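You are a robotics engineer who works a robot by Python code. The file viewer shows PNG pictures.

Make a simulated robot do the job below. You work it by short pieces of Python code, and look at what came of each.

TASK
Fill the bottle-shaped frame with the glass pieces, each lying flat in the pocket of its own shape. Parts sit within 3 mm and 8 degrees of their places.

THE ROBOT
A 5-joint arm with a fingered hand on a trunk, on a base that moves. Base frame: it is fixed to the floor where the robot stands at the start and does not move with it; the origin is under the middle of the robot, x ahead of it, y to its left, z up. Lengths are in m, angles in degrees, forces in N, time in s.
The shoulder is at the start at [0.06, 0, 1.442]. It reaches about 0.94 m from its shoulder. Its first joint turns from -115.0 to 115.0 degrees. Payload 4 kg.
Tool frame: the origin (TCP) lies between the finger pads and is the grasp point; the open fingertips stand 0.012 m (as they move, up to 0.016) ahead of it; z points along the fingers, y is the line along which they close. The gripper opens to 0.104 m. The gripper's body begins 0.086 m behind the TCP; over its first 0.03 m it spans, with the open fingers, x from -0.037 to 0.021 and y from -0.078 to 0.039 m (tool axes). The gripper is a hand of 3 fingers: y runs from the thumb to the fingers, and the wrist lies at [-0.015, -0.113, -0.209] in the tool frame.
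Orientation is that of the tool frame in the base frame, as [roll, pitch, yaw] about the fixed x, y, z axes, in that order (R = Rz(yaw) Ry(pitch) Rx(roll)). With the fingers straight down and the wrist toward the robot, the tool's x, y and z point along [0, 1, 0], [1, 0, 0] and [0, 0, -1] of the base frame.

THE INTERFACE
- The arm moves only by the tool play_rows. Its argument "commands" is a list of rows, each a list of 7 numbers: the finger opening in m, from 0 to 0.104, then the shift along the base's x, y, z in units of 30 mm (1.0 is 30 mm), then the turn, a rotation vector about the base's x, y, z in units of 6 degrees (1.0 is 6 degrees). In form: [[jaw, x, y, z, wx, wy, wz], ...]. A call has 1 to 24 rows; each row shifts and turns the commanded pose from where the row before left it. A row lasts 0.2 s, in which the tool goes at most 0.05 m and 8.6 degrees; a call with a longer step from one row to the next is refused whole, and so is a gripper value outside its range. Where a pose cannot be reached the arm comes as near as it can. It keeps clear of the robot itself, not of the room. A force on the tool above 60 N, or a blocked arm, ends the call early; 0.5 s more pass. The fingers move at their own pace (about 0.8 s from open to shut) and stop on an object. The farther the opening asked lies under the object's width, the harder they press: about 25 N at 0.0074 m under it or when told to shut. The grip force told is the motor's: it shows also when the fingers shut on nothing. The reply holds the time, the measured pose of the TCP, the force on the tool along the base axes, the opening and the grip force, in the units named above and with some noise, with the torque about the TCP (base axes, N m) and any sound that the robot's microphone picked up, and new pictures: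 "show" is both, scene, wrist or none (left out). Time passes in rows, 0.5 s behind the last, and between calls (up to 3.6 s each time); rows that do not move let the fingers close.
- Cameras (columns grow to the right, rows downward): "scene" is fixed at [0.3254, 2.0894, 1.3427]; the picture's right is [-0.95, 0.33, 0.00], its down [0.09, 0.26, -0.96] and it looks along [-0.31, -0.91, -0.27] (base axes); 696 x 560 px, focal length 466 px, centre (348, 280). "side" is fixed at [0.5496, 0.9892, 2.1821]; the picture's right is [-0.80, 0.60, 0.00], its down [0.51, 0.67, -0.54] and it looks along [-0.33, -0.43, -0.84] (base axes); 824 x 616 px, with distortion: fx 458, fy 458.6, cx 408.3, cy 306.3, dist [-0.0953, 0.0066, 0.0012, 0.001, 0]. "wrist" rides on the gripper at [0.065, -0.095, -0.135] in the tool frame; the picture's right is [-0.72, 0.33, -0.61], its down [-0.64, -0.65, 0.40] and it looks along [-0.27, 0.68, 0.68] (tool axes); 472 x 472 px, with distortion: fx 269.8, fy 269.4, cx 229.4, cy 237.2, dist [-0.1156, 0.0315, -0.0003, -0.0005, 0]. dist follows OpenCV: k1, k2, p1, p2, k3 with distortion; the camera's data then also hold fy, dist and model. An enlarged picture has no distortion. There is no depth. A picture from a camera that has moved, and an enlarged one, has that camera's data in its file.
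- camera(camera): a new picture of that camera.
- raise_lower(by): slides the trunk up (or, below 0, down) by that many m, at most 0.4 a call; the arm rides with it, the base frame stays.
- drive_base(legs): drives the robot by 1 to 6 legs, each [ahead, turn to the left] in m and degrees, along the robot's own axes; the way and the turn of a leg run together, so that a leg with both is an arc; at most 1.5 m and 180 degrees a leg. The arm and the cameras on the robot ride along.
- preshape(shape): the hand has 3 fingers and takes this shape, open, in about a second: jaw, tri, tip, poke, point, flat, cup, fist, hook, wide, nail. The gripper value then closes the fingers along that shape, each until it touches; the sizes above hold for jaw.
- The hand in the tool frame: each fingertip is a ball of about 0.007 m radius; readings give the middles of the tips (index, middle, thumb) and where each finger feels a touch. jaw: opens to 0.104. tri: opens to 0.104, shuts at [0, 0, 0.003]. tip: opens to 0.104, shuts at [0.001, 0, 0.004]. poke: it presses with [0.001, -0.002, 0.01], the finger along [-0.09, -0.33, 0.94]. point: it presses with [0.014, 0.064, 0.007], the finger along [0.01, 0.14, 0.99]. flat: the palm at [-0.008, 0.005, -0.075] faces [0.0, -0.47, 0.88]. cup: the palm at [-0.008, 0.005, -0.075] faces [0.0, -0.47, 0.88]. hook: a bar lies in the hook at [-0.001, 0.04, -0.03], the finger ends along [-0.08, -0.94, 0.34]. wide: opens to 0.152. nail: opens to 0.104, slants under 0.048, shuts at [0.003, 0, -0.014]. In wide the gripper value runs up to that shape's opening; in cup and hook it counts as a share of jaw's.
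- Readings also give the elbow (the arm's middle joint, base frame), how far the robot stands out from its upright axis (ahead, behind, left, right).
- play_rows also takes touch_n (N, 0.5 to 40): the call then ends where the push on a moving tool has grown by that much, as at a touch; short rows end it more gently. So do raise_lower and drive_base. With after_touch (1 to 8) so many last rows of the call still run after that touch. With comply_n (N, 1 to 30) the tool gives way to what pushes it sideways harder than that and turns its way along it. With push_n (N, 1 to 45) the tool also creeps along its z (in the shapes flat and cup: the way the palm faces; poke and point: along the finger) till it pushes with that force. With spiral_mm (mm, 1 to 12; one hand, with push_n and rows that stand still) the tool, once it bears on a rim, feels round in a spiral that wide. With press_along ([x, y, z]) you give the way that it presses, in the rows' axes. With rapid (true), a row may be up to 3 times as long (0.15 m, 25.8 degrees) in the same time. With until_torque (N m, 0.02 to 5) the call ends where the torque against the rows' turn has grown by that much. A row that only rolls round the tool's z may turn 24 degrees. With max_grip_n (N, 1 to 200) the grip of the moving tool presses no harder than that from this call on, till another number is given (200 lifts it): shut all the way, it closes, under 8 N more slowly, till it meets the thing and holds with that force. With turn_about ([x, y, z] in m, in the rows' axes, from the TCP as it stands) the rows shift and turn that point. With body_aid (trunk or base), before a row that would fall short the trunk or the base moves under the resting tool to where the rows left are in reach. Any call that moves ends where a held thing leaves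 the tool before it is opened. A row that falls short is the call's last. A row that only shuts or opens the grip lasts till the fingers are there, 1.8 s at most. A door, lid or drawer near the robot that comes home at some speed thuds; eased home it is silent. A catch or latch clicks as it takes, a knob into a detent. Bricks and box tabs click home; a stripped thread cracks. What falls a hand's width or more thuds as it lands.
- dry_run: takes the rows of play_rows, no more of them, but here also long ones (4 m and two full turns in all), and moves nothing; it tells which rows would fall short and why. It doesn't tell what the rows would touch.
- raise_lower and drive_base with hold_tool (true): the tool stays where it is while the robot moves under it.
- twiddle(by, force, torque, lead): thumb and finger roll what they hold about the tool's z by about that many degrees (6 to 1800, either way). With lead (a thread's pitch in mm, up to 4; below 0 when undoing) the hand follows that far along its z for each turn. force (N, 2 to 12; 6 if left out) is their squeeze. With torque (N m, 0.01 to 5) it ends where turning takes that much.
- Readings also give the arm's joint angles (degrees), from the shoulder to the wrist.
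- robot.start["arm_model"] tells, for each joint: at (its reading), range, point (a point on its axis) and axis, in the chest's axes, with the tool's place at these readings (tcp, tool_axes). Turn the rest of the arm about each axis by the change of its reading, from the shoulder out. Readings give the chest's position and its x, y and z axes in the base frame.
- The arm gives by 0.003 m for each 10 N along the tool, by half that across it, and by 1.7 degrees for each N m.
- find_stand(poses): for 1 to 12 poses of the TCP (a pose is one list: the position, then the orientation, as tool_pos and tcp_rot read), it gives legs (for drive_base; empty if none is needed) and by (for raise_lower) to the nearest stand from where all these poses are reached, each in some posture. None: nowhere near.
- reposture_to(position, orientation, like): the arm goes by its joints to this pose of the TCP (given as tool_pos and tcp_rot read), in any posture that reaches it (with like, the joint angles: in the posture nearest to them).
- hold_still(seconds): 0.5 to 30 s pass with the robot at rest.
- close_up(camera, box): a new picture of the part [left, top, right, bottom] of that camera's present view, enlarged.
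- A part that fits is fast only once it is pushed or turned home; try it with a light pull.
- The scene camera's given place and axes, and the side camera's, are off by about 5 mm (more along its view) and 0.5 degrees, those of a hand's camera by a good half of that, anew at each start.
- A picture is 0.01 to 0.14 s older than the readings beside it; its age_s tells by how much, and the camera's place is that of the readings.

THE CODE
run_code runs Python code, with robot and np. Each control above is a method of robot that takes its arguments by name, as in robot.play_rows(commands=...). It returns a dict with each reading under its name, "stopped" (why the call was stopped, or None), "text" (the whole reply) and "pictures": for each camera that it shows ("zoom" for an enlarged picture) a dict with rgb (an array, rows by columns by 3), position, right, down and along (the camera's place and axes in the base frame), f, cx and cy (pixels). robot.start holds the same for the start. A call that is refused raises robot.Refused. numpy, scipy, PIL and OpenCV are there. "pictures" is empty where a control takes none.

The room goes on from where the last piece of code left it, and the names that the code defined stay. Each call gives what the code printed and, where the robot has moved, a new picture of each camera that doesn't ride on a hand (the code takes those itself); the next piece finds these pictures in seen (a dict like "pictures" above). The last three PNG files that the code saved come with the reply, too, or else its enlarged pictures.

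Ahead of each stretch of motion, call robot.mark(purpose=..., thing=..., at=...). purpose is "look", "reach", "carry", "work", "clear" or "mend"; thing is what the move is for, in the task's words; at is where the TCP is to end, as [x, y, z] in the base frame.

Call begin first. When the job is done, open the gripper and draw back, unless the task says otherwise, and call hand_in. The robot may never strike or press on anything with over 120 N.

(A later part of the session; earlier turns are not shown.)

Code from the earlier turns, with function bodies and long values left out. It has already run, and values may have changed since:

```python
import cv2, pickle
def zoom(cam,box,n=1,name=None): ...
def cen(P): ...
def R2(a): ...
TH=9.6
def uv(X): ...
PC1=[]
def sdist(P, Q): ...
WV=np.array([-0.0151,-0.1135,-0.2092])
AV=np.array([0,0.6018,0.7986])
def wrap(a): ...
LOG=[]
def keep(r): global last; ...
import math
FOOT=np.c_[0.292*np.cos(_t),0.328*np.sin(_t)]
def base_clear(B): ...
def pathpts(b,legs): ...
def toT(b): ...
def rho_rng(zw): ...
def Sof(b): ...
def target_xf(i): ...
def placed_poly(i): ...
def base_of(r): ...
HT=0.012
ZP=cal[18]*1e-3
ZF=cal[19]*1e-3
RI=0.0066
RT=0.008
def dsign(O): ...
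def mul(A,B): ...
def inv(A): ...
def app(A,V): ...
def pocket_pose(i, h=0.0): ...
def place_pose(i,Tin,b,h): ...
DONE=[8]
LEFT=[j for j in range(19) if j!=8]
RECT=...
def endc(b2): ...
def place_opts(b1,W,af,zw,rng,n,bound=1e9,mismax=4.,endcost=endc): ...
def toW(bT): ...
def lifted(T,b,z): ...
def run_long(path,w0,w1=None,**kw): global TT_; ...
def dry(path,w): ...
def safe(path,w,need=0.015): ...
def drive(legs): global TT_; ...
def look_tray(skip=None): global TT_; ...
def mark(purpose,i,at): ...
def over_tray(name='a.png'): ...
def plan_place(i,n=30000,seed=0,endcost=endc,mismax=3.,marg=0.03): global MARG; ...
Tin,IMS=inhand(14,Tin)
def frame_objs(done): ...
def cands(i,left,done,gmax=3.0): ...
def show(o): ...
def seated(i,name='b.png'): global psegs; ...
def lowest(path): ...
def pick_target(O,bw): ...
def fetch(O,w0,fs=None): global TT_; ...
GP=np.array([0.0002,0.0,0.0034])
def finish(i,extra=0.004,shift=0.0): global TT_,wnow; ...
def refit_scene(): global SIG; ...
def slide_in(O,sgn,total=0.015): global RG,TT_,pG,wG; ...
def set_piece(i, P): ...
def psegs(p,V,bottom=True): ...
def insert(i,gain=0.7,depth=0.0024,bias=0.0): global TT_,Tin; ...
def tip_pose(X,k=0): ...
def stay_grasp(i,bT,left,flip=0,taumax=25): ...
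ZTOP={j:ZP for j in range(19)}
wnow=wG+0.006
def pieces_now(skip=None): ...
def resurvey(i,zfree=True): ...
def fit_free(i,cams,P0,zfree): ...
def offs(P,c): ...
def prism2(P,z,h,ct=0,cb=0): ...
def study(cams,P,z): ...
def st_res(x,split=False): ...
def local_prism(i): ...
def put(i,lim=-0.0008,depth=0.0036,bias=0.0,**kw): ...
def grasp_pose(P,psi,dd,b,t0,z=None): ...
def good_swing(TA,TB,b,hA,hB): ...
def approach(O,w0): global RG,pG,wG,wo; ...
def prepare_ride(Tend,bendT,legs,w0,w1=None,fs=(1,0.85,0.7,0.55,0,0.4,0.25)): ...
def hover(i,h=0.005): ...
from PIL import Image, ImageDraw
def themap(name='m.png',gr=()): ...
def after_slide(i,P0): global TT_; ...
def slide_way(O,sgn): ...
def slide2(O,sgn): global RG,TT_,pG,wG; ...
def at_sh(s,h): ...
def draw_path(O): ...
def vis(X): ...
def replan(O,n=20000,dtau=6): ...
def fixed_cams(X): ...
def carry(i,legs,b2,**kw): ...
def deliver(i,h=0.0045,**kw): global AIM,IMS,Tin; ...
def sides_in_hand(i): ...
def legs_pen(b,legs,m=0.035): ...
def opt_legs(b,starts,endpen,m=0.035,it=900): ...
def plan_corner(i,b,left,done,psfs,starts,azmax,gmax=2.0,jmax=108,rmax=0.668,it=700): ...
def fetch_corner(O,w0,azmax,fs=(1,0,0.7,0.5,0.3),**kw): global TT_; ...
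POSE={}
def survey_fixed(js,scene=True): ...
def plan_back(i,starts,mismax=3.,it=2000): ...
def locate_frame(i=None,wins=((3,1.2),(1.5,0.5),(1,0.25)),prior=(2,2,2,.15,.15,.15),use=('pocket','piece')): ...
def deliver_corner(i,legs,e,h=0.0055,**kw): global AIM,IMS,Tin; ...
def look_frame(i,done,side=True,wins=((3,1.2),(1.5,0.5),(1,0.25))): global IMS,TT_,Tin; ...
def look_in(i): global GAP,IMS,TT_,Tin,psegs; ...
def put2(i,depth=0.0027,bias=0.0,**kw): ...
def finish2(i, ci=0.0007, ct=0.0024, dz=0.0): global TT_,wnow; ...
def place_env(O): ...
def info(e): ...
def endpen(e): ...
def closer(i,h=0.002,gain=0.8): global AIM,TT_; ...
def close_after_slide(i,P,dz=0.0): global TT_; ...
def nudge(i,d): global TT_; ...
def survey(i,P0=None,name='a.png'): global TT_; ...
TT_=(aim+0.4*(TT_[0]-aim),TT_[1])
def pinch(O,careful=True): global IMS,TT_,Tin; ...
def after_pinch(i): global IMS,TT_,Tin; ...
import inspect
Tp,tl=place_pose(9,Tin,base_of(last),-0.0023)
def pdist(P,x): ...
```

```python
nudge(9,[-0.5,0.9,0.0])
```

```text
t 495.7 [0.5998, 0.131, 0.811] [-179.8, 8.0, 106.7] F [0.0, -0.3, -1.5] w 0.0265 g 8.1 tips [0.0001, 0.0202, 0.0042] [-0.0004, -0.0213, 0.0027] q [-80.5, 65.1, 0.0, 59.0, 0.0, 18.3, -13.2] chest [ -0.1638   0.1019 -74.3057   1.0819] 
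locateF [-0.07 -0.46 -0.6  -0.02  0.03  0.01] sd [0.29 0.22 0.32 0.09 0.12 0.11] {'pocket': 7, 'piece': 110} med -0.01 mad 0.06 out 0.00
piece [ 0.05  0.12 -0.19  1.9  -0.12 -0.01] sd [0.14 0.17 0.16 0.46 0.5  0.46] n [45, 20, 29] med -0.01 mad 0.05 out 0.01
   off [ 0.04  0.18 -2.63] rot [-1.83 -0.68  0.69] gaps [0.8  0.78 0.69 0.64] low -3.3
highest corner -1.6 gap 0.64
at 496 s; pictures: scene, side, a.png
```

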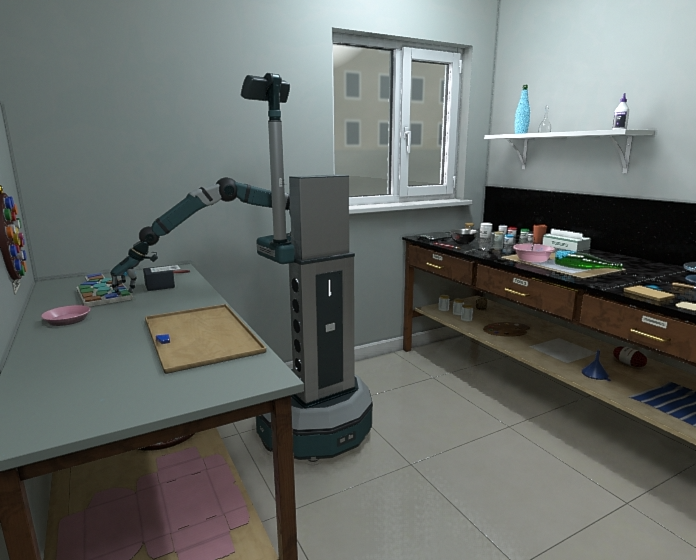

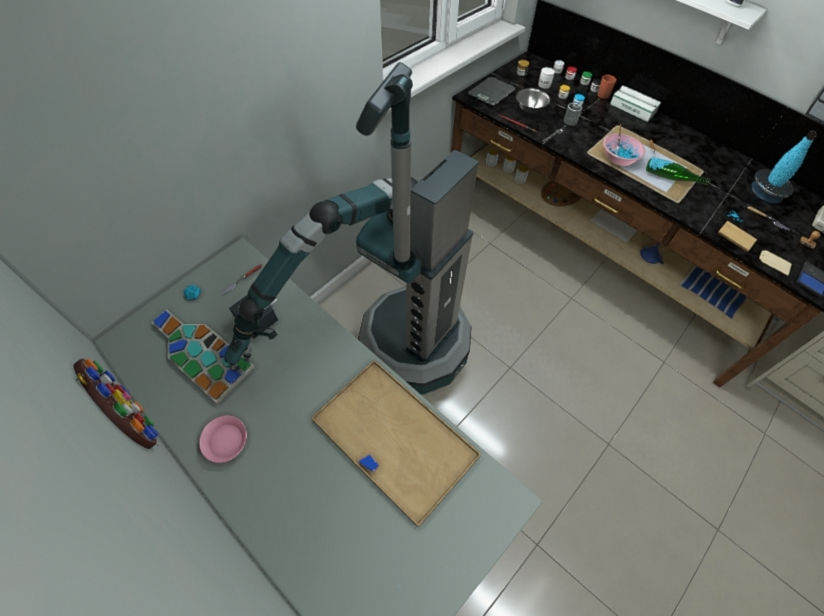

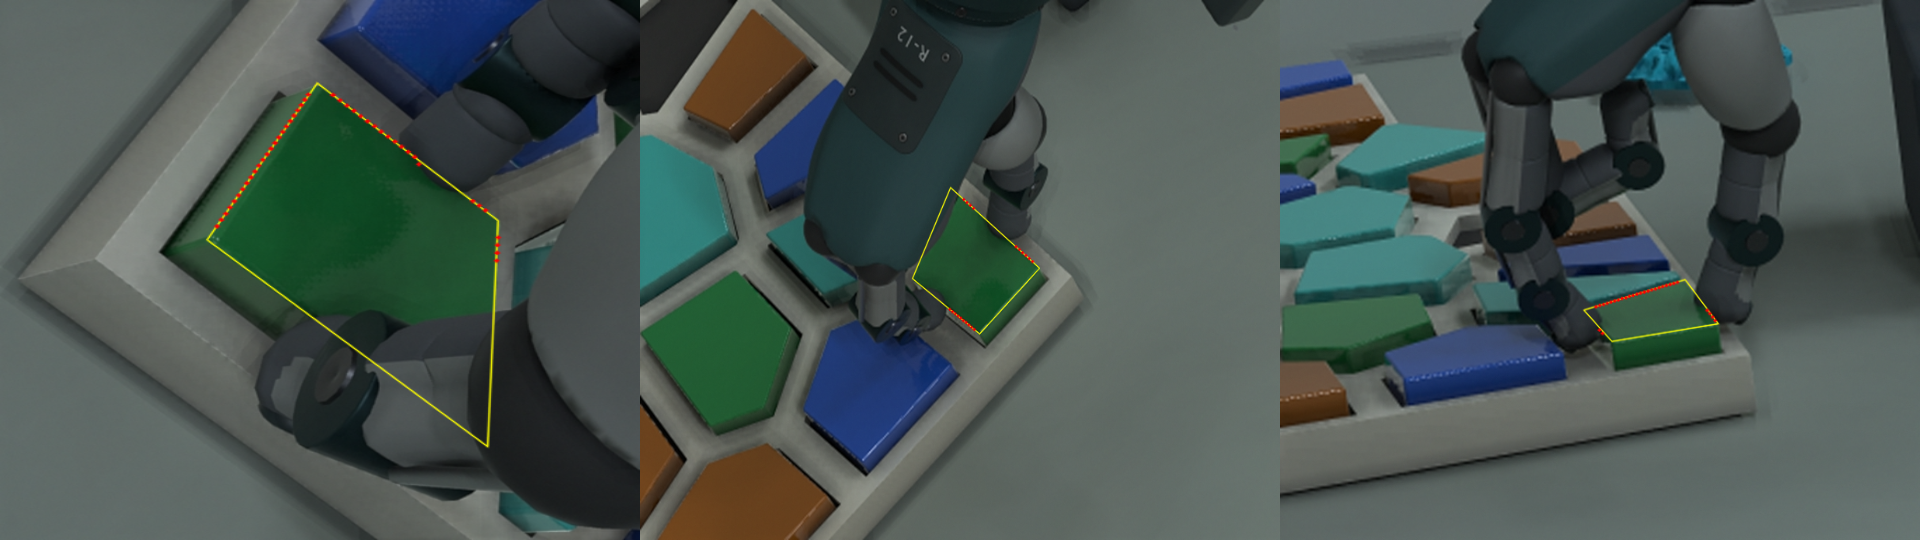

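```python
finish2(9,ci=0.0007)
survey_fixed([9,10],scene=False);survey(9)
```

```text
sides 15.0 16.1 open 34.1 shift -1.4
t 497.6 [0.5962, 0.1307, 0.8781] [-179.8, 8.0, 106.7] F [-0.7, 0.0, -0.8] w 0.0336 g 0.1 tips [0.0, 0.0239, 0.004] [0.0003, -0.0258, 0.0026] q [-80.5, 58.0, 0.0, 61.2, 0.0, 23.2, -13.2] chest [ -0.1638   0.1019 -74.3057   1.0819] 
seated? shift [-0.8  0.2  0.6] tilt [-0.5 -0.6  0. ] [58, 35]
9 [-0.66 -0.21 -0.1 ] [72] mad 0.06
10 [-0.29  0.39  0.03] [90] mad 0.05
locateF [ 0.02 -0.27  0.2  -0.13 -0.   -0.08] sd [0.19 0.16 0.33 0.08 0.1  0.07] {'pocket': 49, 'piece': 236} med -0.03 mad 0.07 out 0.00
   off [-0.56 -0.32 -4.56] rot [-0.3  -0.53 -0.06] gaps [0.3  1.08 1.57 1.12] low -4.7
underside heights [-4.7 -4.3 -4.2 -4.5] mad 0.07
at 498 s; pictures: scene, side, b.png, a.png
```

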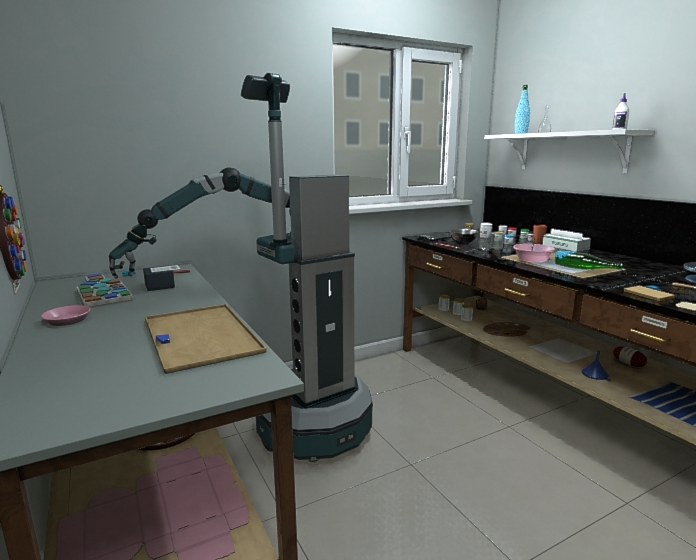

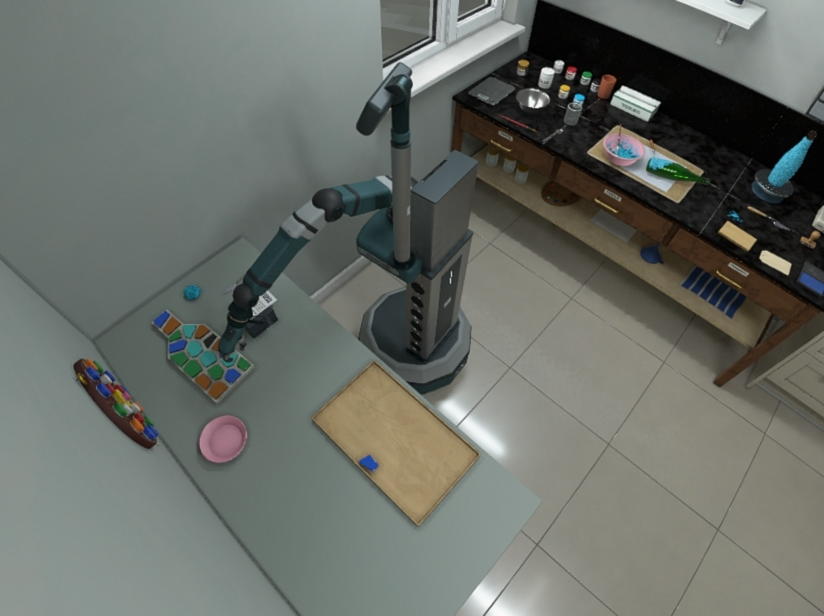

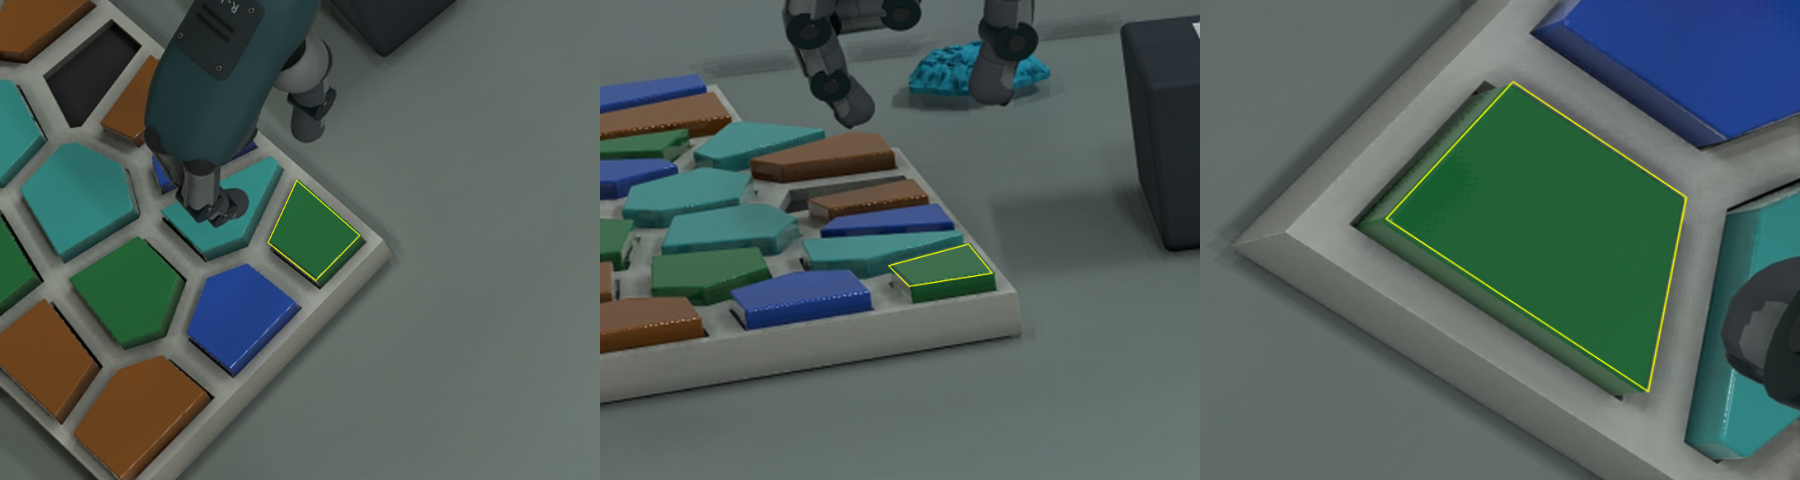

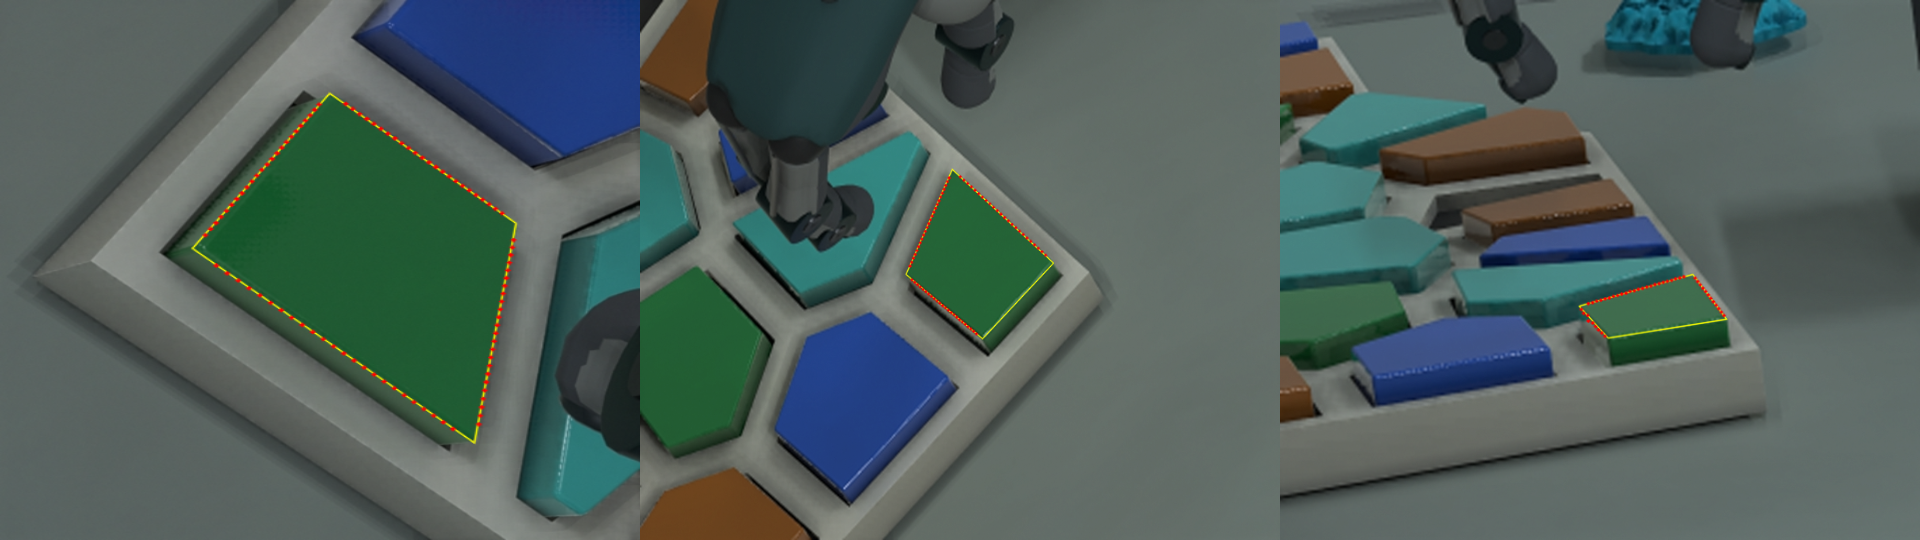

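```python
import time
t0=time.time()
bT=toT(base_of(last));print(bT)
oo=plan_corner(2,bT,LEFT,DONE,(-7,-4,-1,2),[[-0.8,0,-1.1,-115,0,25],[-0.8,0,-0.9,-100,-0.15,10],[-0.9,10,-0.9,-110,0,40]],azmax=6,rmax=0.664,jmax=106,it=2500)
print(time.time()-t0)
for x in oo[:8]:
    print({k:(np.round(v,3).tolist() if not isinstance(v,dict) else {a:np.round(b,4).tolist() for a,b in v.items() if a in('al','d','a','vm','off','w')}) for k,v in x.items()}, base_clear(pathpts(bT,x['l1'])))
```

```text
[ -0.1445   0.1278 -83.9057]
9.008720397949219
{'i': 2, 'cost': 12.703, 'g': {'al': 93, 'd': 0.002, 'a': 9.2156, 'vm': 0.0075, 'off': 0.001, 'w': 0.0463}, 'gc': 0.466, 'tau': 5.337, 'flip': 0, 'pst': -96.6, 'psf': -1.024, 'l1': [[-0.778, -8.824], [-0.857, -99.074], [-0.144, -0.434]], 'l2': [], 'b1': [0.57, 1.336, -192.238], 'b2': [0.57, 1.336, -192.238], 'at': -89.563, 'af': 6.013, 'rt': 0.664, 'rf': 0, 'mis': 0.013, 'nbd': [0.0, 0.014], 'cl': 0.015} 0.03500027023205384
{'i': 2, 'cost': 13.35, 'g': {'al': 96, 'd': 0.001, 'a': 13.1, 'vm': 0.0082, 'off': 0.0, 'w': 0.0467}, 'gc': 0.704, 'tau': 3.055, 'flip': 0, 'pst': -93.6, 'psf': 1.976, 'l1': [[-0.792, -10.023], [-0.866, -100.554], [-0.12, 0.368]], 'l2': [], 'b1': [0.573, 1.333, -194.115], 'b2': [0.573, 1.333, -194.115], 'at': -89.554, 'af': 6.022, 'rt': 0.664, 'rf': 0, 'mis': 0.022, 'nbd': [0.0, 0.015], 'cl': 0.015} 0.03500657039124892
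{'i': 2, 'cost': 13.443, 'g': {'al': 90, 'd': 0.003, 'a': 10.4067, 'vm': 0.0068, 'off': 0.0021, 'w': 0.0461}, 'gc': 0.705, 'tau': 6.815, 'flip': 0, 'pst': -99.6, 'psf': -4.024, 'l1': [[-0.946, -20.03], [-0.606, -84.333], [-0.207, -3.437]], 'l2': [], 'b1': [0.583, 1.339, -191.705], 'b2': [0.583, 1.339, -191.705], 'at': -90.651, 'af': 4.925, 'rt': 0.664, 'rf': 0, 'mis': 0, 'nbd': [0.0, 0.013], 'cl': 0.014} 0.0350006637286419
{'i': 2, 'cost': 15.355, 'g': {'al': 87, 'd': 0.005, 'a': 14.3142, 'vm': 0.0071, 'off': 0.0041, 'w': 0.0457}, 'gc': 1.277, 'tau': 8.5, 'flip': 0, 'pst': -102.6, 'psf': -7.024, 'l1': [[-0.764, -8.718], [-0.887, -98.845], [-0.146, 0.57]], 'l2': [], 'b1': [0.591, 1.343, -190.898], 'b2': [0.591, 1.343, -190.898], 'at': -91.503, 'af': 4.074, 'rt': 0.664, 'rf': 0, 'mis': 0, 'nbd': [0.0, 0.014], 'cl': 0.014} 0.03502318585217864
at 498 s; pictures: none, as the robot has not moved
```

```python
def sim_back(O,starts,mismax=4,it=1500):
    i=O['i'];bw=toW(O['b1']);p,R,w,tau=grasp_pose(PC1[i],O['pst']+TH,dsign(O),bw,O['tau']);Ti=mul(inv((p,R)),(np.r_[cen(PC1[i]),ZP],np.eye(3)))
    T=mul(pocket_pose(i,0.003),inv(Ti));W3=T[0]+T[1]@WV;a=T[1]@AV;af=np.degrees(np.arctan2(a[1],a[0]))-TH;W=uv(W3);r1=rho_rng(W3[2])[1]
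    def info(e): d=W-Sof(e);return wrap(af-math.degrees(math.atan2(d[1],d[0]))),np.linalg.norm(d)
    def endpen(e):
        mis,rho=info(e);return (mis/1.2)**2+max(0,abs(mis)-mismax)*5+max(0,rho-r1+0.018)*600+max(0,0.45-rho)*600+max(0,abs(wrap(af-e[2]))-103)*2+endc(e)
    b=O['b1'];c,legs,e=opt_legs(b,starts,endpen,it=it)[0];mis,rho=info(e)
    print('back plan cost %.1f az %.1f rho %.2f mis %.1f'%(c,af,rho,mis),np.round(legs,3).tolist(),e.round(3),'clear %.3f'%base_clear(pathpts(b,legs)[1:]))
    O2=dict(O);O2['b2']=e;place_env(O2);return legs,e
BS=[[0.15,-10,0.75,100,1.1,15],[0.15,0,0.86,100,0.9,10],[0.2,0,0.7,90,1.0,20]]
for x in oo[:4]:
    print(x['psf'],x['tau']);sim_back(x,BS)
```

```text
-1.0235778901123922 5.337037742845206
back plan cost 17.8 az 6.0 rho 0.55 mis 2.9 [[0.196, 2.923], [0.694, 99.824], [1.118, 4.261]] [ -0.034  -0.141 -85.23 ] clear 0.035
      pick q [-103.   73.   46.   24.    9.] place q [-89.  52.  86.   4.   6.] tilt -1.7 box/wall [0.054 0.258] [0.552 0.322]
1.9764221098876078 3.0551899948990306
back plan cost 16.1 az 6.0 rho 0.53 mis 2.4 [[0.189, 2.411], [0.72, 104.853], [1.112, 1.794]] [ -0.006  -0.141 -85.056] clear 0.035
      pick q [-105.   73.   46.   24.    5.] place q [-89.  49.  93.   1.   3.] tilt -1.4 box/wall [0.055 0.259] [0.551 0.32 ]
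-4.023577890112392 6.815144173220763
back plan cost 14.1 az 4.9 rho 0.52 mis 1.6 [[0.21, -1.103], [0.68, 105.107], [1.15, 2.143]] [ -0.007  -0.141 -85.557] clear 0.035
      pick q [-101.   73.   46.   23.   11.] place q [-89.  49.  94.  -0.  10.] tilt -0.9 box/wall [0.054 0.255] [0.553 0.322]
-7.023577890112392 8.499900596727072
back plan cost 12.9 az 4.0 rho 0.52 mis 0.9 [[0.214, 2.727], [0.897, 109.96], [0.972, -7.332]] [ -0.006  -0.141 -85.543] clear 0.035
      pick q [-99.  73.  46.  23.  14.] place q [-89.  49.  95.  -1.  13.] tilt -0.5 box/wall [0.053 0.252] [0.554 0.324]
at 498 s; pictures: none, as the robot has not moved
```

```python
from PIL import ImageDraw
im=Image.new('RGB',(1400,700),'white');d=ImageDraw.Draw(im)
c0=cen(placed_poly(2));S_=6000
for k,O_ in enumerate((oo[0],oo[2])):
    f=lambda P:[(350+700*k+(p[0]-c0[0])*S_,350-(p[1]-c0[1])*S_) for p in np.atleast_2d(P)]
    for j in DONE+[2]:
        P=placed_poly(j)
        if np.linalg.norm(cen(P)-c0)<0.07: d.polygon(f(P),outline='red' if j==2 else 'black');d.text(f(cen(P))[0],str(j),fill='black')
    th,ca,cb=target_xf(2);g=O_['g'];Bf=(np.array([g['B1'],g['B2']])-ca)@R2(th).T+cb
    for B in Bf:
        x,y=f(B)[0];r=0.007*S_;d.ellipse([x-r,y-r,x+r,y+r],outline='blue')
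        print(k,[(j,round(pdist(placed_poly(j),B)*1e3,1)) for j in DONE if pdist(placed_poly(j),B)<0.02])
im.save('m.png')
z=zoom('side',[330,425,410,500]) if 0 else None
```

```text
0 []
0 [(16, np.float64(7.3))]
1 []
1 [(16, np.float64(7.3))]
at 498 s; pictures: m.png
```

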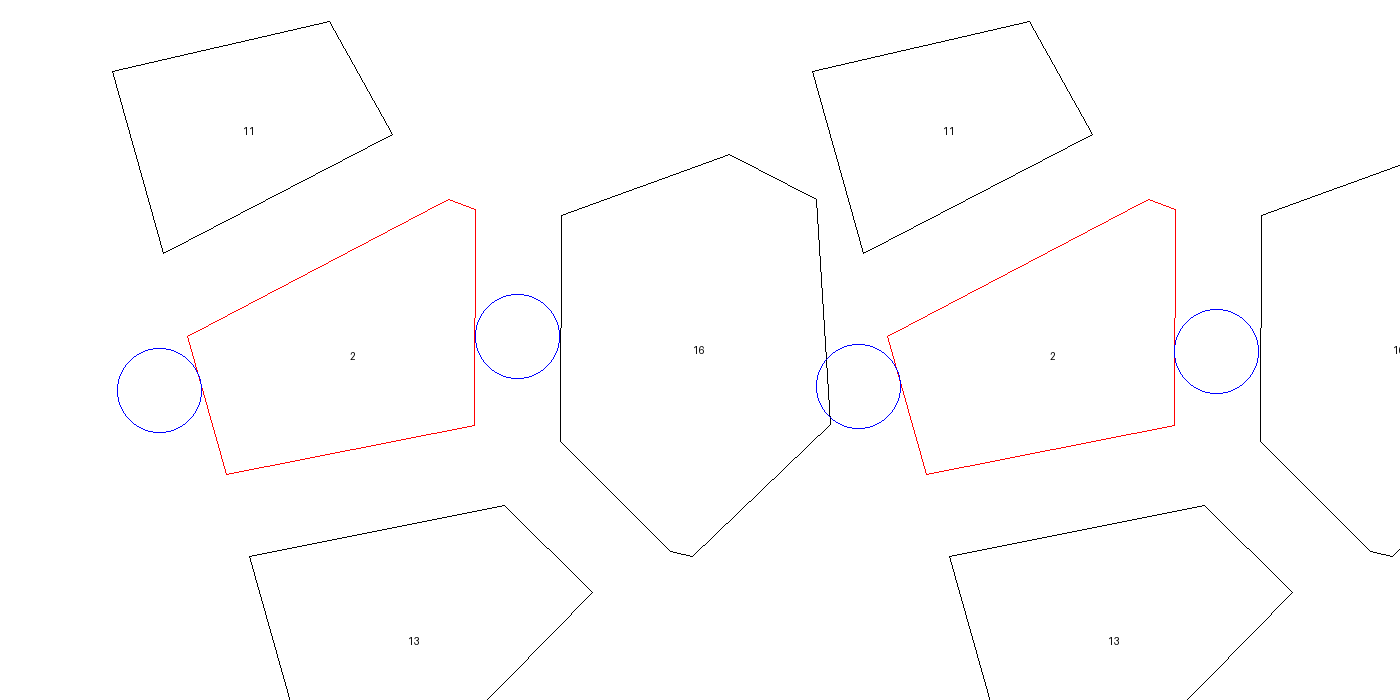

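```python
o2=plan_corner(2,bT,LEFT,DONE,(-1,),[np.ravel(oo[0]['l1']),np.ravel(oo[2]['l1']),[-0.8,0,-1.1,-115,0,25]],azmax=4.8,rmax=0.664,jmax=106,it=2500)
for x in o2: show(x);print(x['l1'],x['b1'],base_clear(pathpts(bT,x['l1'])));sim_back(x,BS)
```

```text
p2 cost 12.6 g 0.5(a9 off1 vm7 cl15) tau 4 flip 0 psf -1 az -91/5 rho 0.66/0.00 mis 0.0 [[-0.94, -19.84], [-0.61, -84.71], [-0.21, -2.7]] [   0.59    1.34 -191.15] [] [   0.59    1.34 -191.15]
      room index/thumb [ 0.3 13.9]
[[-0.9441645074696972, -19.835878167699434], [-0.6070000692197862, -84.71114259609905], [-0.21354303572238076, -2.6973148873761907]] [   0.5877    1.3374 -191.15  ] 0.035023331856565344
back plan cost 13.2 az 4.8 rho 0.52 mis 1.2 [[0.208, 0.361], [0.677, 101.703], [1.139, 4.614]] [ -0.006  -0.14  -84.472] clear 0.035
      pick q [-100.   73.   46.   24.    7.] place q [-88.  49.  94.   0.   6.] tilt -0.7 box/wall [0.054 0.258] [0.552 0.32 ]
at 498 s; pictures: none, as the robot has not moved
```

```python
O=o2[0]
print(RECT,FOOT.min(0),FOOT.max(0))
draw_path(O)
P=pathpts(bT,O['l1']);h=np.radians(P[:,2:3]);X=P[:,0:1]+FOOT[:,0]*np.cos(h)-FOOT[:,1]*np.sin(h);Y=P[:,1:2]+FOOT[:,0]*np.sin(h)+FOOT[:,1]*np.cos(h);print(X.max(),Y.max())
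try: print([ (np.round(toT(b_),2)) for b_ in []])
except Exception as e: print(e)
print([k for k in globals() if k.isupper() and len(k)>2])
```

```text
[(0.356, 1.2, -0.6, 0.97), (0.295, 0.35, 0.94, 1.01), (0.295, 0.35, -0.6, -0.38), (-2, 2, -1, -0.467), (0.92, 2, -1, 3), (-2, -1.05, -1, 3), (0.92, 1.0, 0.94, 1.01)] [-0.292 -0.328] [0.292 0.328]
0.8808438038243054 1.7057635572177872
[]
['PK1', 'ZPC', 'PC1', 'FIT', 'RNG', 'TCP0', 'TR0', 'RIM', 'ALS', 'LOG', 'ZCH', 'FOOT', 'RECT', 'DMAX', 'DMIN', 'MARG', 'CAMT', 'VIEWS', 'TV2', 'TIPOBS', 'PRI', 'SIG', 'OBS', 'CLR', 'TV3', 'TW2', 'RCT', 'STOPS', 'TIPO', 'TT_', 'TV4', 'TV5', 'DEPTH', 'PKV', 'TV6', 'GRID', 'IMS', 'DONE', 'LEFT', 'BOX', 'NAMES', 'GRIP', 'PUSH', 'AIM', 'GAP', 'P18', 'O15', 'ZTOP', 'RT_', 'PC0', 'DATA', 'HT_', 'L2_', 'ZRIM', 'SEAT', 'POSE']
at 498 s; pictures: a.png
```

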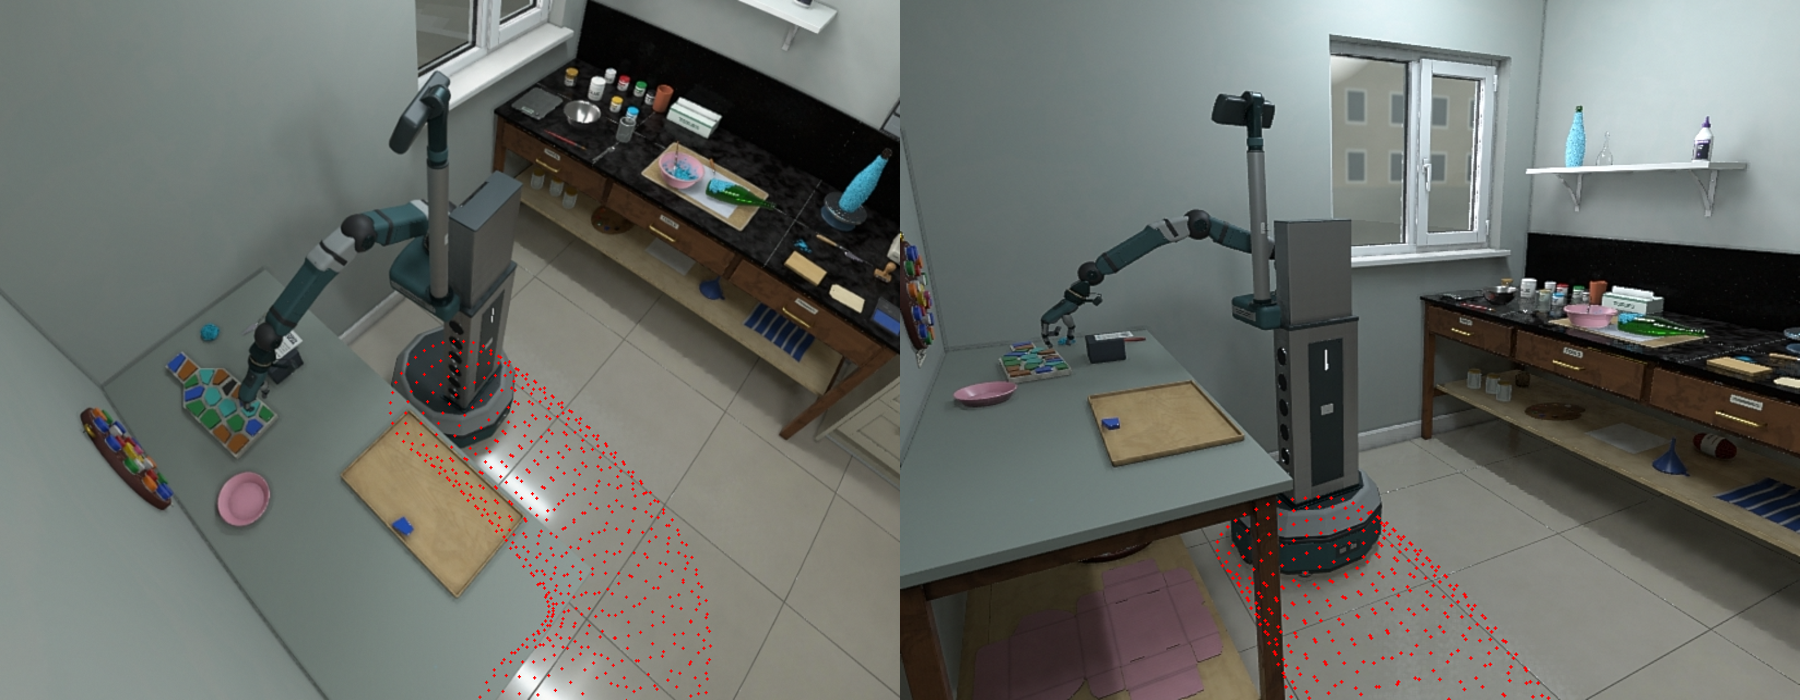

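```python
print(type(LOG),len(LOG),type(LOG[-1]))
seenb=[]
for r in LOG:
    try:
        r_=r if isinstance(r,dict) else [x for x in r if isinstance(x,dict)][0]
        b=toT(base_of(r_))
        if b[1]>1.0 and (not seenb or np.abs(b-seenb[-1]).max()>0.02): seenb.append(b)
    except Exception as e: pass
print(np.round(seenb,3))
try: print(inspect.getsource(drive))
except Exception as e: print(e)
```

```text
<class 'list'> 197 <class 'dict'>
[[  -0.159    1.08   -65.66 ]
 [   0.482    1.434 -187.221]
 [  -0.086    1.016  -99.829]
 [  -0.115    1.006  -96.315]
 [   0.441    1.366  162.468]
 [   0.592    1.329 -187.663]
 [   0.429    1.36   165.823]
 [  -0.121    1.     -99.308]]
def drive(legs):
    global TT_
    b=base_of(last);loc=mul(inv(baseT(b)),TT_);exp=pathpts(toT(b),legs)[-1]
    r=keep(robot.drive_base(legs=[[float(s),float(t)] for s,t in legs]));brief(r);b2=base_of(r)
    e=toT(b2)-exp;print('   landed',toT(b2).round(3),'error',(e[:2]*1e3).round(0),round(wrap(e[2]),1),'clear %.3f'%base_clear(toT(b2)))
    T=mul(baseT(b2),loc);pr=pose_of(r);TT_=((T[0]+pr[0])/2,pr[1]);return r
at 498 s; pictures: none, as the robot has not moved
```

```python
fetch_corner(O,wnow,4.8,rmax=0.664,jmax=106)
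```

```text
ride f 1 z 0.878 box 0.31 wall 0.21
   q min [-100.   58.   48.   23.  -13.] max [-80.  65.  61.  29.   7.] box 0.061 wall 0.276 every row is in reach
t 499.8 [0.545, 0.4023, 0.8782] [-179.9, -4.1, 110.5] F [0.4, -0.1, 0.5] w 0.0336 g 0.0 tips [0.0, 0.0239, 0.004] [0.0003, -0.0258, 0.0026] q [-100.3, 64.9, 0.0, 48.1, 0.0, 29.9, 6.9] chest [ -0.1638   0.1019 -74.3112   1.0819] 
   read-aim [ 0.24 -1.66  0.2 ] [-0.3  -0.    0.26]
t 504.7 [0.5088, 1.1005, 0.8795] [180.0, -4.1, 90.7] F [0.1, -0.2, -1.2] w 0.0336 g 0.1 tips [0.0, 0.0239, 0.004] [0.0003, -0.0258, 0.0026] q [-100.3, 64.9, 0.0, 48.1, 0.0, 29.8, 6.9] chest [ -0.2596   1.0562 -94.1403   1.0815] 
   landed [  -0.08     1.085 -103.74 ] error [ 2. 20.] 0.0 clear 0.056
p2 cost 7.9 g 0.5(a9 off1 vm7 cl15) tau 4 flip 0 psf -1 az -91/5 rho 0.66/0.00 mis 0.0 [[-0.56, -83.02], [-0.25, -5.9]] [   0.59    1.33 -192.66] [] [   0.59    1.33 -192.66]
      room index/thumb [ 0.3 13.9]
t 509.2 [0.2541, 0.6622, 0.8795] [180.0, -4.1, 9.0] F [0.8, 0.3, -0.1] w 0.0336 g 0.1 tips [0.0, 0.0239, 0.004] [0.0003, -0.0258, 0.0026] q [-100.3, 64.9, 0.0, 48.1, 0.0, 29.8, 6.9] chest [   0.0993    1.4167 -175.8311    1.0809] 
   landed [   0.334    1.38  -185.431] error [-5.  5.] 1.3 clear 0.044
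p2 cost 3.9 g 0.5(a9 off1 vm7 cl15) tau 4 flip 0 psf -1 az -91/5 rho 0.66/0.00 mis 0.0 [[-0.26, -10.66]] [   0.59    1.33 -196.09] [] [   0.59    1.33 -196.09]
      room index/thumb [ 0.3 13.9]
t 511.1 [0.3688, 0.6385, 0.8796] [180.0, -4.2, -1.5] F [-0.9, 0.4, 0.0] w 0.0336 g 0.1 tips [0.0, 0.0239, 0.004] [0.0003, -0.0258, 0.0026] q [-100.3, 64.9, 0.0, 48.1, 0.0, 29.8, 6.9] chest [  0.3557   1.4089 173.5466   1.0821] 
   landed [  0.586   1.33  163.947] error [-1. -2.] 0.0 clear 0.035
grasp tau 4.4 w 46.3 open 58.3 [-105.   72.   47.   23.    7.]
   q min [-105.   64.   48.   24.    7.] max [-100.   70.   49.   30.    7.] box 0.551 wall 0.320 every row is in reach
t 512.5 [0.4354, 0.6518, 0.8144] [-179.9, -4.5, 3.0] F [0.1, -1.0, 0.7] w 0.0572 g 0.1 tips [-0.0005, 0.0358, 0.0041] [-0.0016, -0.0374, 0.003] q [-105.3, 70.3, 0.0, 48.4, 0.0, 24.2, 7.5] chest [  0.3561   1.4086 173.5345   1.0821] 
   read-aim [ 0.54  1.4  -1.41] [ 0.1  -0.07  0.01]
locate [-0.45  0.6  -0.38  0.01  0.    0.  ] sd [0.28 0.58 0.73 0.12 0.12 0.12] n 58 med -0.02 mad 0.07 out 0.16
   true-aim [-0.69  1.83 -1.84]
at 512 s; pictures: scene, side, a.png
```

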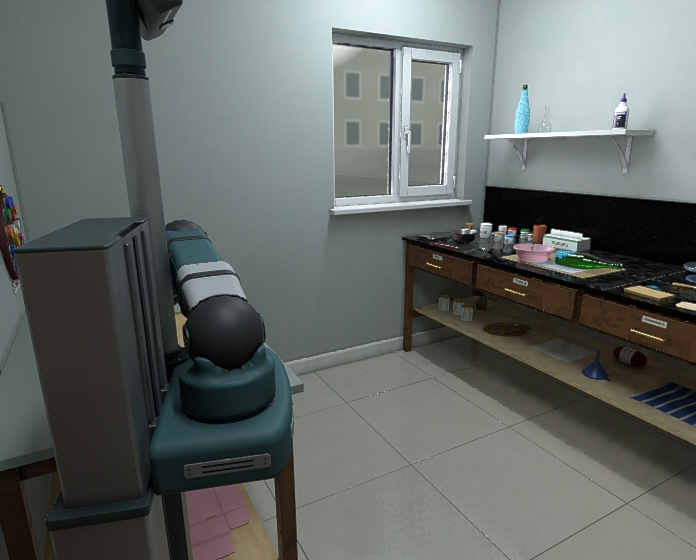

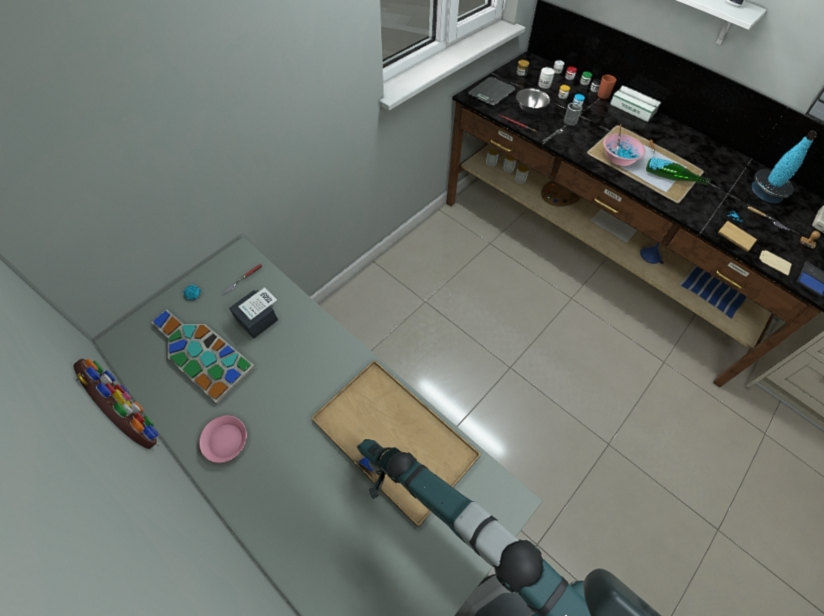

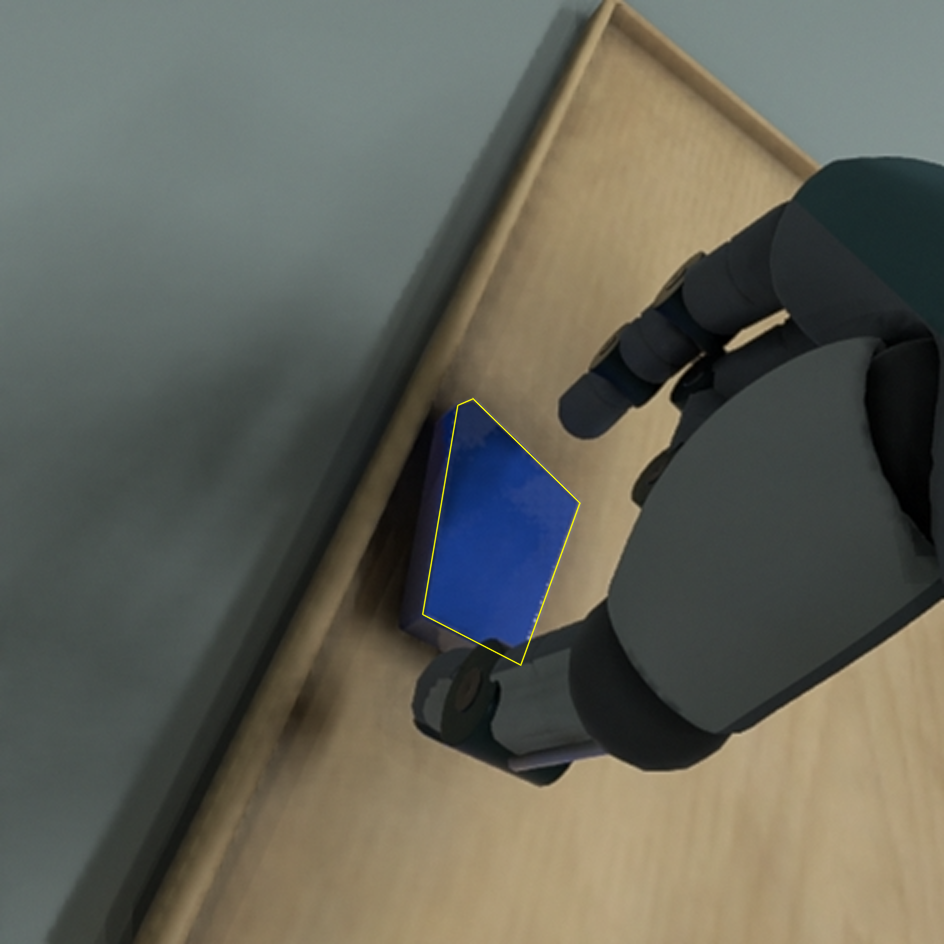

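```python
pinch(O)
```

```text
t 513.4 [0.4346, 0.6502, 0.7994] [-180.0, -4.5, 3.0] F [0.1, 0.4, 0.3] w 0.0572 g 0.2 tips [-0.0005, 0.0358, 0.0041] [-0.0016, -0.0374, 0.003] q [-105.3, 72.5, 0.0, 46.6, 0.0, 23.8, 7.5] chest [  0.3561   1.4088 173.5345   1.0821] 
locate [-0.2  -0.02  0.07  0.    0.    0.01] sd [0.21 0.5  0.6  0.12 0.12 0.12] n 62 med -0.00 mad 0.03 out 0.00
   true-aim [-0.98  0.12 -0.62]
t 514.9 [0.4345, 0.6502, 0.7991] [-180.0, -4.5, 3.0] F [-1.1, -0.4, 0.5] w 0.0415 g 7.6 tips [0.0002, 0.0275, 0.003] [0.0007, -0.0305, 0.0031] q [-105.3, 72.5, 0.0, 46.7, 0.0, 23.7, 7.5] chest [  0.3561   1.4088 173.5345   1.0821] 
   touch [[0.0006, 0.0214, 0.005], None, [-0.0006, -0.0243, 0.0036]]
no landmarks need at least one array to concatenate
piece [-0.66  0.36  0.18 -0.09 -0.15  0.27] sd [0.27 0.16 0.23 0.49 0.39 0.58] n [57, 35] med -0.07 mad 0.13 out 0.18
   pinch height over underside 9.9
at 515 s; pictures: scene, side, c.png
```

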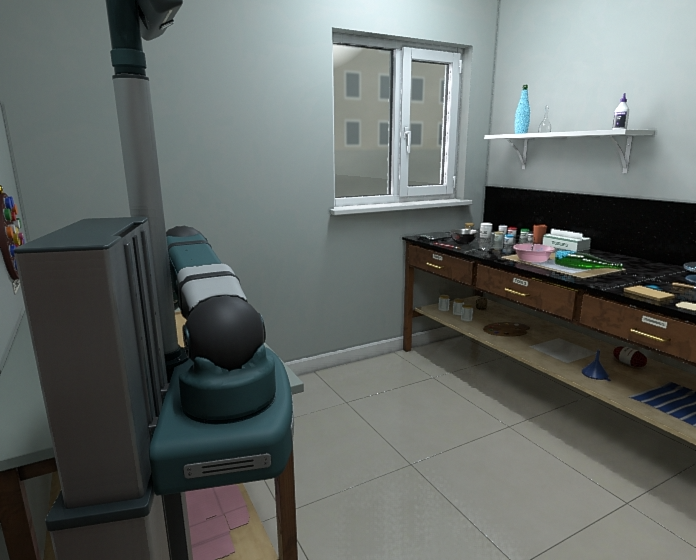

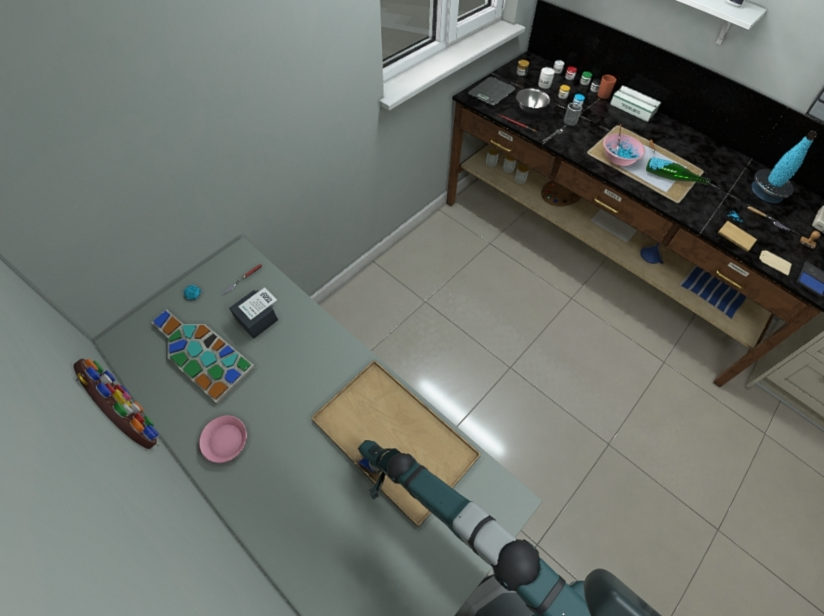

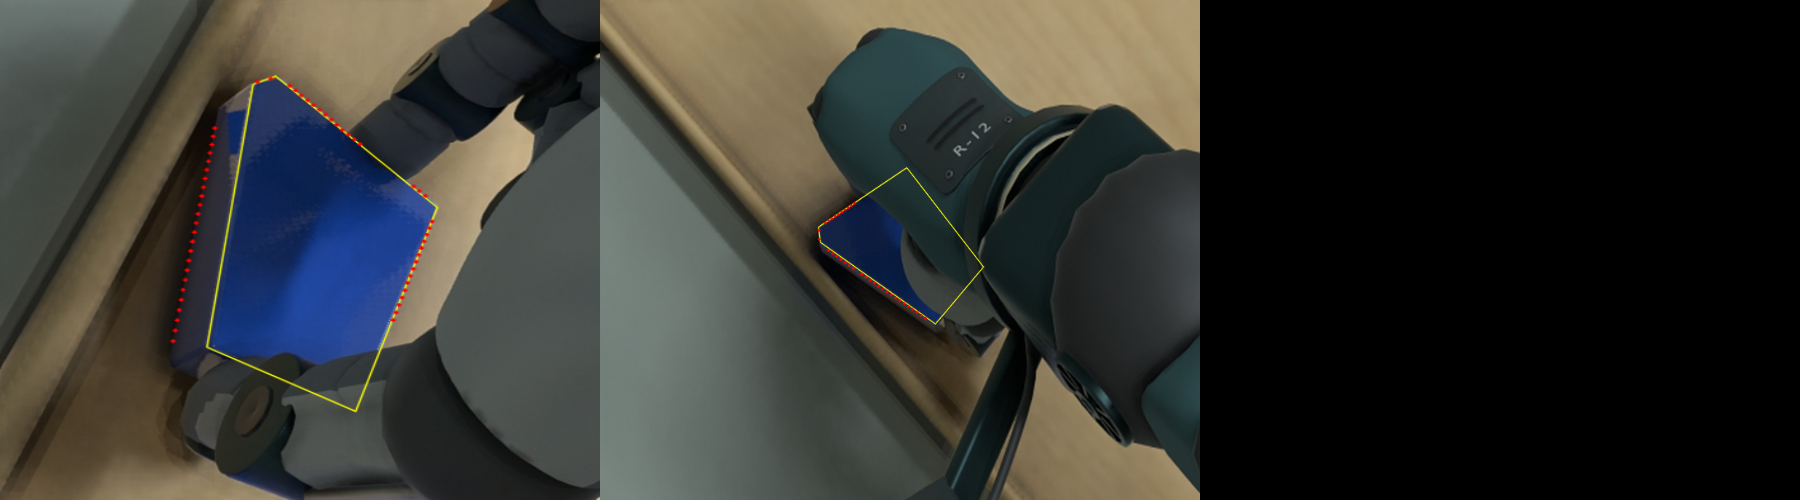

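```python
P=mul(TT_,Tin);V=app(P,local_prism(2));n=len(V)//2
for k in (0,2):
    X=TT_[0]+TT_[1]@np.array(last['fingertips'][k]);print(k,(X[2]-V[n:,2].mean())*1e3)
print(GP,ZP,ZTOP[2],P[0][2],HT)
legs,e=plan_back(2,BS+[[0.21,0,0.68,102,1.14,4.6]],mismax=4)
```

```text
0 10.155992728061559
2 10.140928802223726
[0.0002 0.     0.0034] 0.7977334101075241 0.7977334101075241 0.7979114100354817 0.012
back plan cost 13.3 az 4.7 rho 0.52 mis 1.2 [[0.191, 3.078], [0.692, 103.429], [1.143, 5.404]] [ -0.006  -0.14  275.846] clear 0.034
at 515 s; pictures: none, as the robot has not moved
```

```python
g_,low=deliver_corner(2,legs,e,mismax=4)
```

```text
ride f 1 z 0.878 box 0.05 wall 0.26
   q min [-105.   41.   48.    7.    6.] max [-88.  72.  95.  25.   7.] box 0.552 wall 0.321 every row is in reach
t 517.1 [0.2191, 0.7791, 0.879] [179.9, -3.7, -13.5] F [-0.1, 0.0, -0.8] w 0.0415 g 7.4 tips [0.0002, 0.0275, 0.003] [0.0007, -0.0305, 0.0031] q [-87.9, 41.0, 0.0, 94.6, 0.0, 7.2, 6.1] chest [  0.3561   1.4088 173.5345   1.0821] 
   read-aim [-0.69 -0.84  1.  ] [-0.26  0.21  0.18]
t 518.9 [0.0657, 0.7896, 0.8775] [180.0, -3.7, -10.3] F [-0.1, 0.3, 0.3] w 0.0415 g 7.8 tips [0.0002, 0.0275, 0.003] [0.0007, -0.0305, 0.0031] q [-87.8, 41.0, 0.0, 94.5, 0.0, 7.3, 6.0] chest [  0.168    1.4259 176.6864   1.0819] 
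   landed [  0.403   1.378 167.086] error [2. 0.] 0.1 clear 0.048
back plan cost 11.2 az 4.7 rho 0.52 mis 1.2 [[0.697, 103.206], [1.141, 5.865]] [ -0.006  -0.14  276.157] clear 0.035
t 524.1 [0.3995, 1.0007, 0.8755] [-180.0, -3.6, 90.5] F [-0.4, 0.2, 0.4] w 0.0411 g 7.8 tips [0.0002, 0.0275, 0.003] [-0.0002, -0.0293, 0.004] q [-87.8, 41.1, 0.0, 94.5, 0.0, 7.3, 6.0] chest [ -0.2449   0.9827 -82.4841   1.0809] 
   landed [ -0.078   1.01  -92.084] error [-8. 11.] -2.4 clear 0.045
back plan cost 6.7 az 4.7 rho 0.52 mis 1.4 [[1.153, 11.296]] [ -0.006  -0.139 -80.788] clear 0.035
t 530.0 [0.6499, -0.0303, 0.8779] [180.0, -3.6, 101.6] F [-0.8, -0.4, -0.6] w 0.0401 g 7.9 tips [0.0002, 0.0275, 0.003] [0.0011, -0.0284, 0.0038] q [-87.8, 41.1, 0.0, 94.5, 0.0, 7.3, 6.0] chest [  0.02    -0.172  -71.4817   1.0809] 
   landed [ -0.009  -0.173 -81.082] error [ -3. -34.] -0.3 clear 0.001
locateF [-0.25  0.21 -0.53 -0.08  0.1  -0.05] sd [0.13 0.11 0.19 0.06 0.08 0.04] {'pocket': 73, 'piece': 590} med -0.04 mad 0.10 out 0.00
   true-aim [ 0.11  0.54 -0.6 ] [-0.06  0.13 -0.06]
piece [ 0.47  0.46 -0.3  -1.12  0.12 -0.91] sd [0.31 0.16 0.13 0.47 0.45 0.57] n [44, 52, 50] med -0.01 mad 0.14 out 0.12
   off [-2.74  1.29 64.  ] rot [-2.08 -0.29  2.4 ] gaps [-2.39 -1.59  1.65  3.07  0.24] low 63.4
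tilt -0.4 [-88.  48.  94.   1.   9.]
   q min [-88.  41.  94.   1.   6.] max [-88.  48.  94.   7.   9.] box 0.056 wall 0.249 every row is in reach
t 531.5 [0.6531, -0.0324, 0.8185] [179.8, -5.1, 99.3] F [-0.7, 0.0, -1.1] w 0.0402 g 8.6 tips [0.0002, 0.0275, 0.003] [-0.0001, -0.0299, 0.0027] q [-87.5, 48.2, 0.0, 93.5, 0.0, 0.8, 8.4] chest [  0.0201  -0.1722 -71.4998   1.0809] 
   read-aim [ 1.26 -0.87  0.58] [-0.09 -0.27  0.14]
locateF [-0.5   0.35 -0.85 -0.07  0.13 -0.01] sd [0.22 0.08 0.24 0.06 0.07 0.05] {'pocket': 29, 'piece': 526} med -0.02 mad 0.07 out 0.00
   true-aim [ 0.48  0.05 -0.93] [-0.16 -0.12  0.11]
piece [ 0.65 -0.02 -0.1  -0.59  0.44 -0.03] sd [0.16 0.13 0.12 0.41 0.41 0.44] n [55, 65, 54] med -0.03 mad 0.08 out 0.00
   off [ 1.09 -0.04  4.33] rot [-1.24  0.15  0.09] gaps [ 1.47  1.98  0.66 -0.15  0.61] low 3.9
at 532 s; pictures: scene, side, a.png
```

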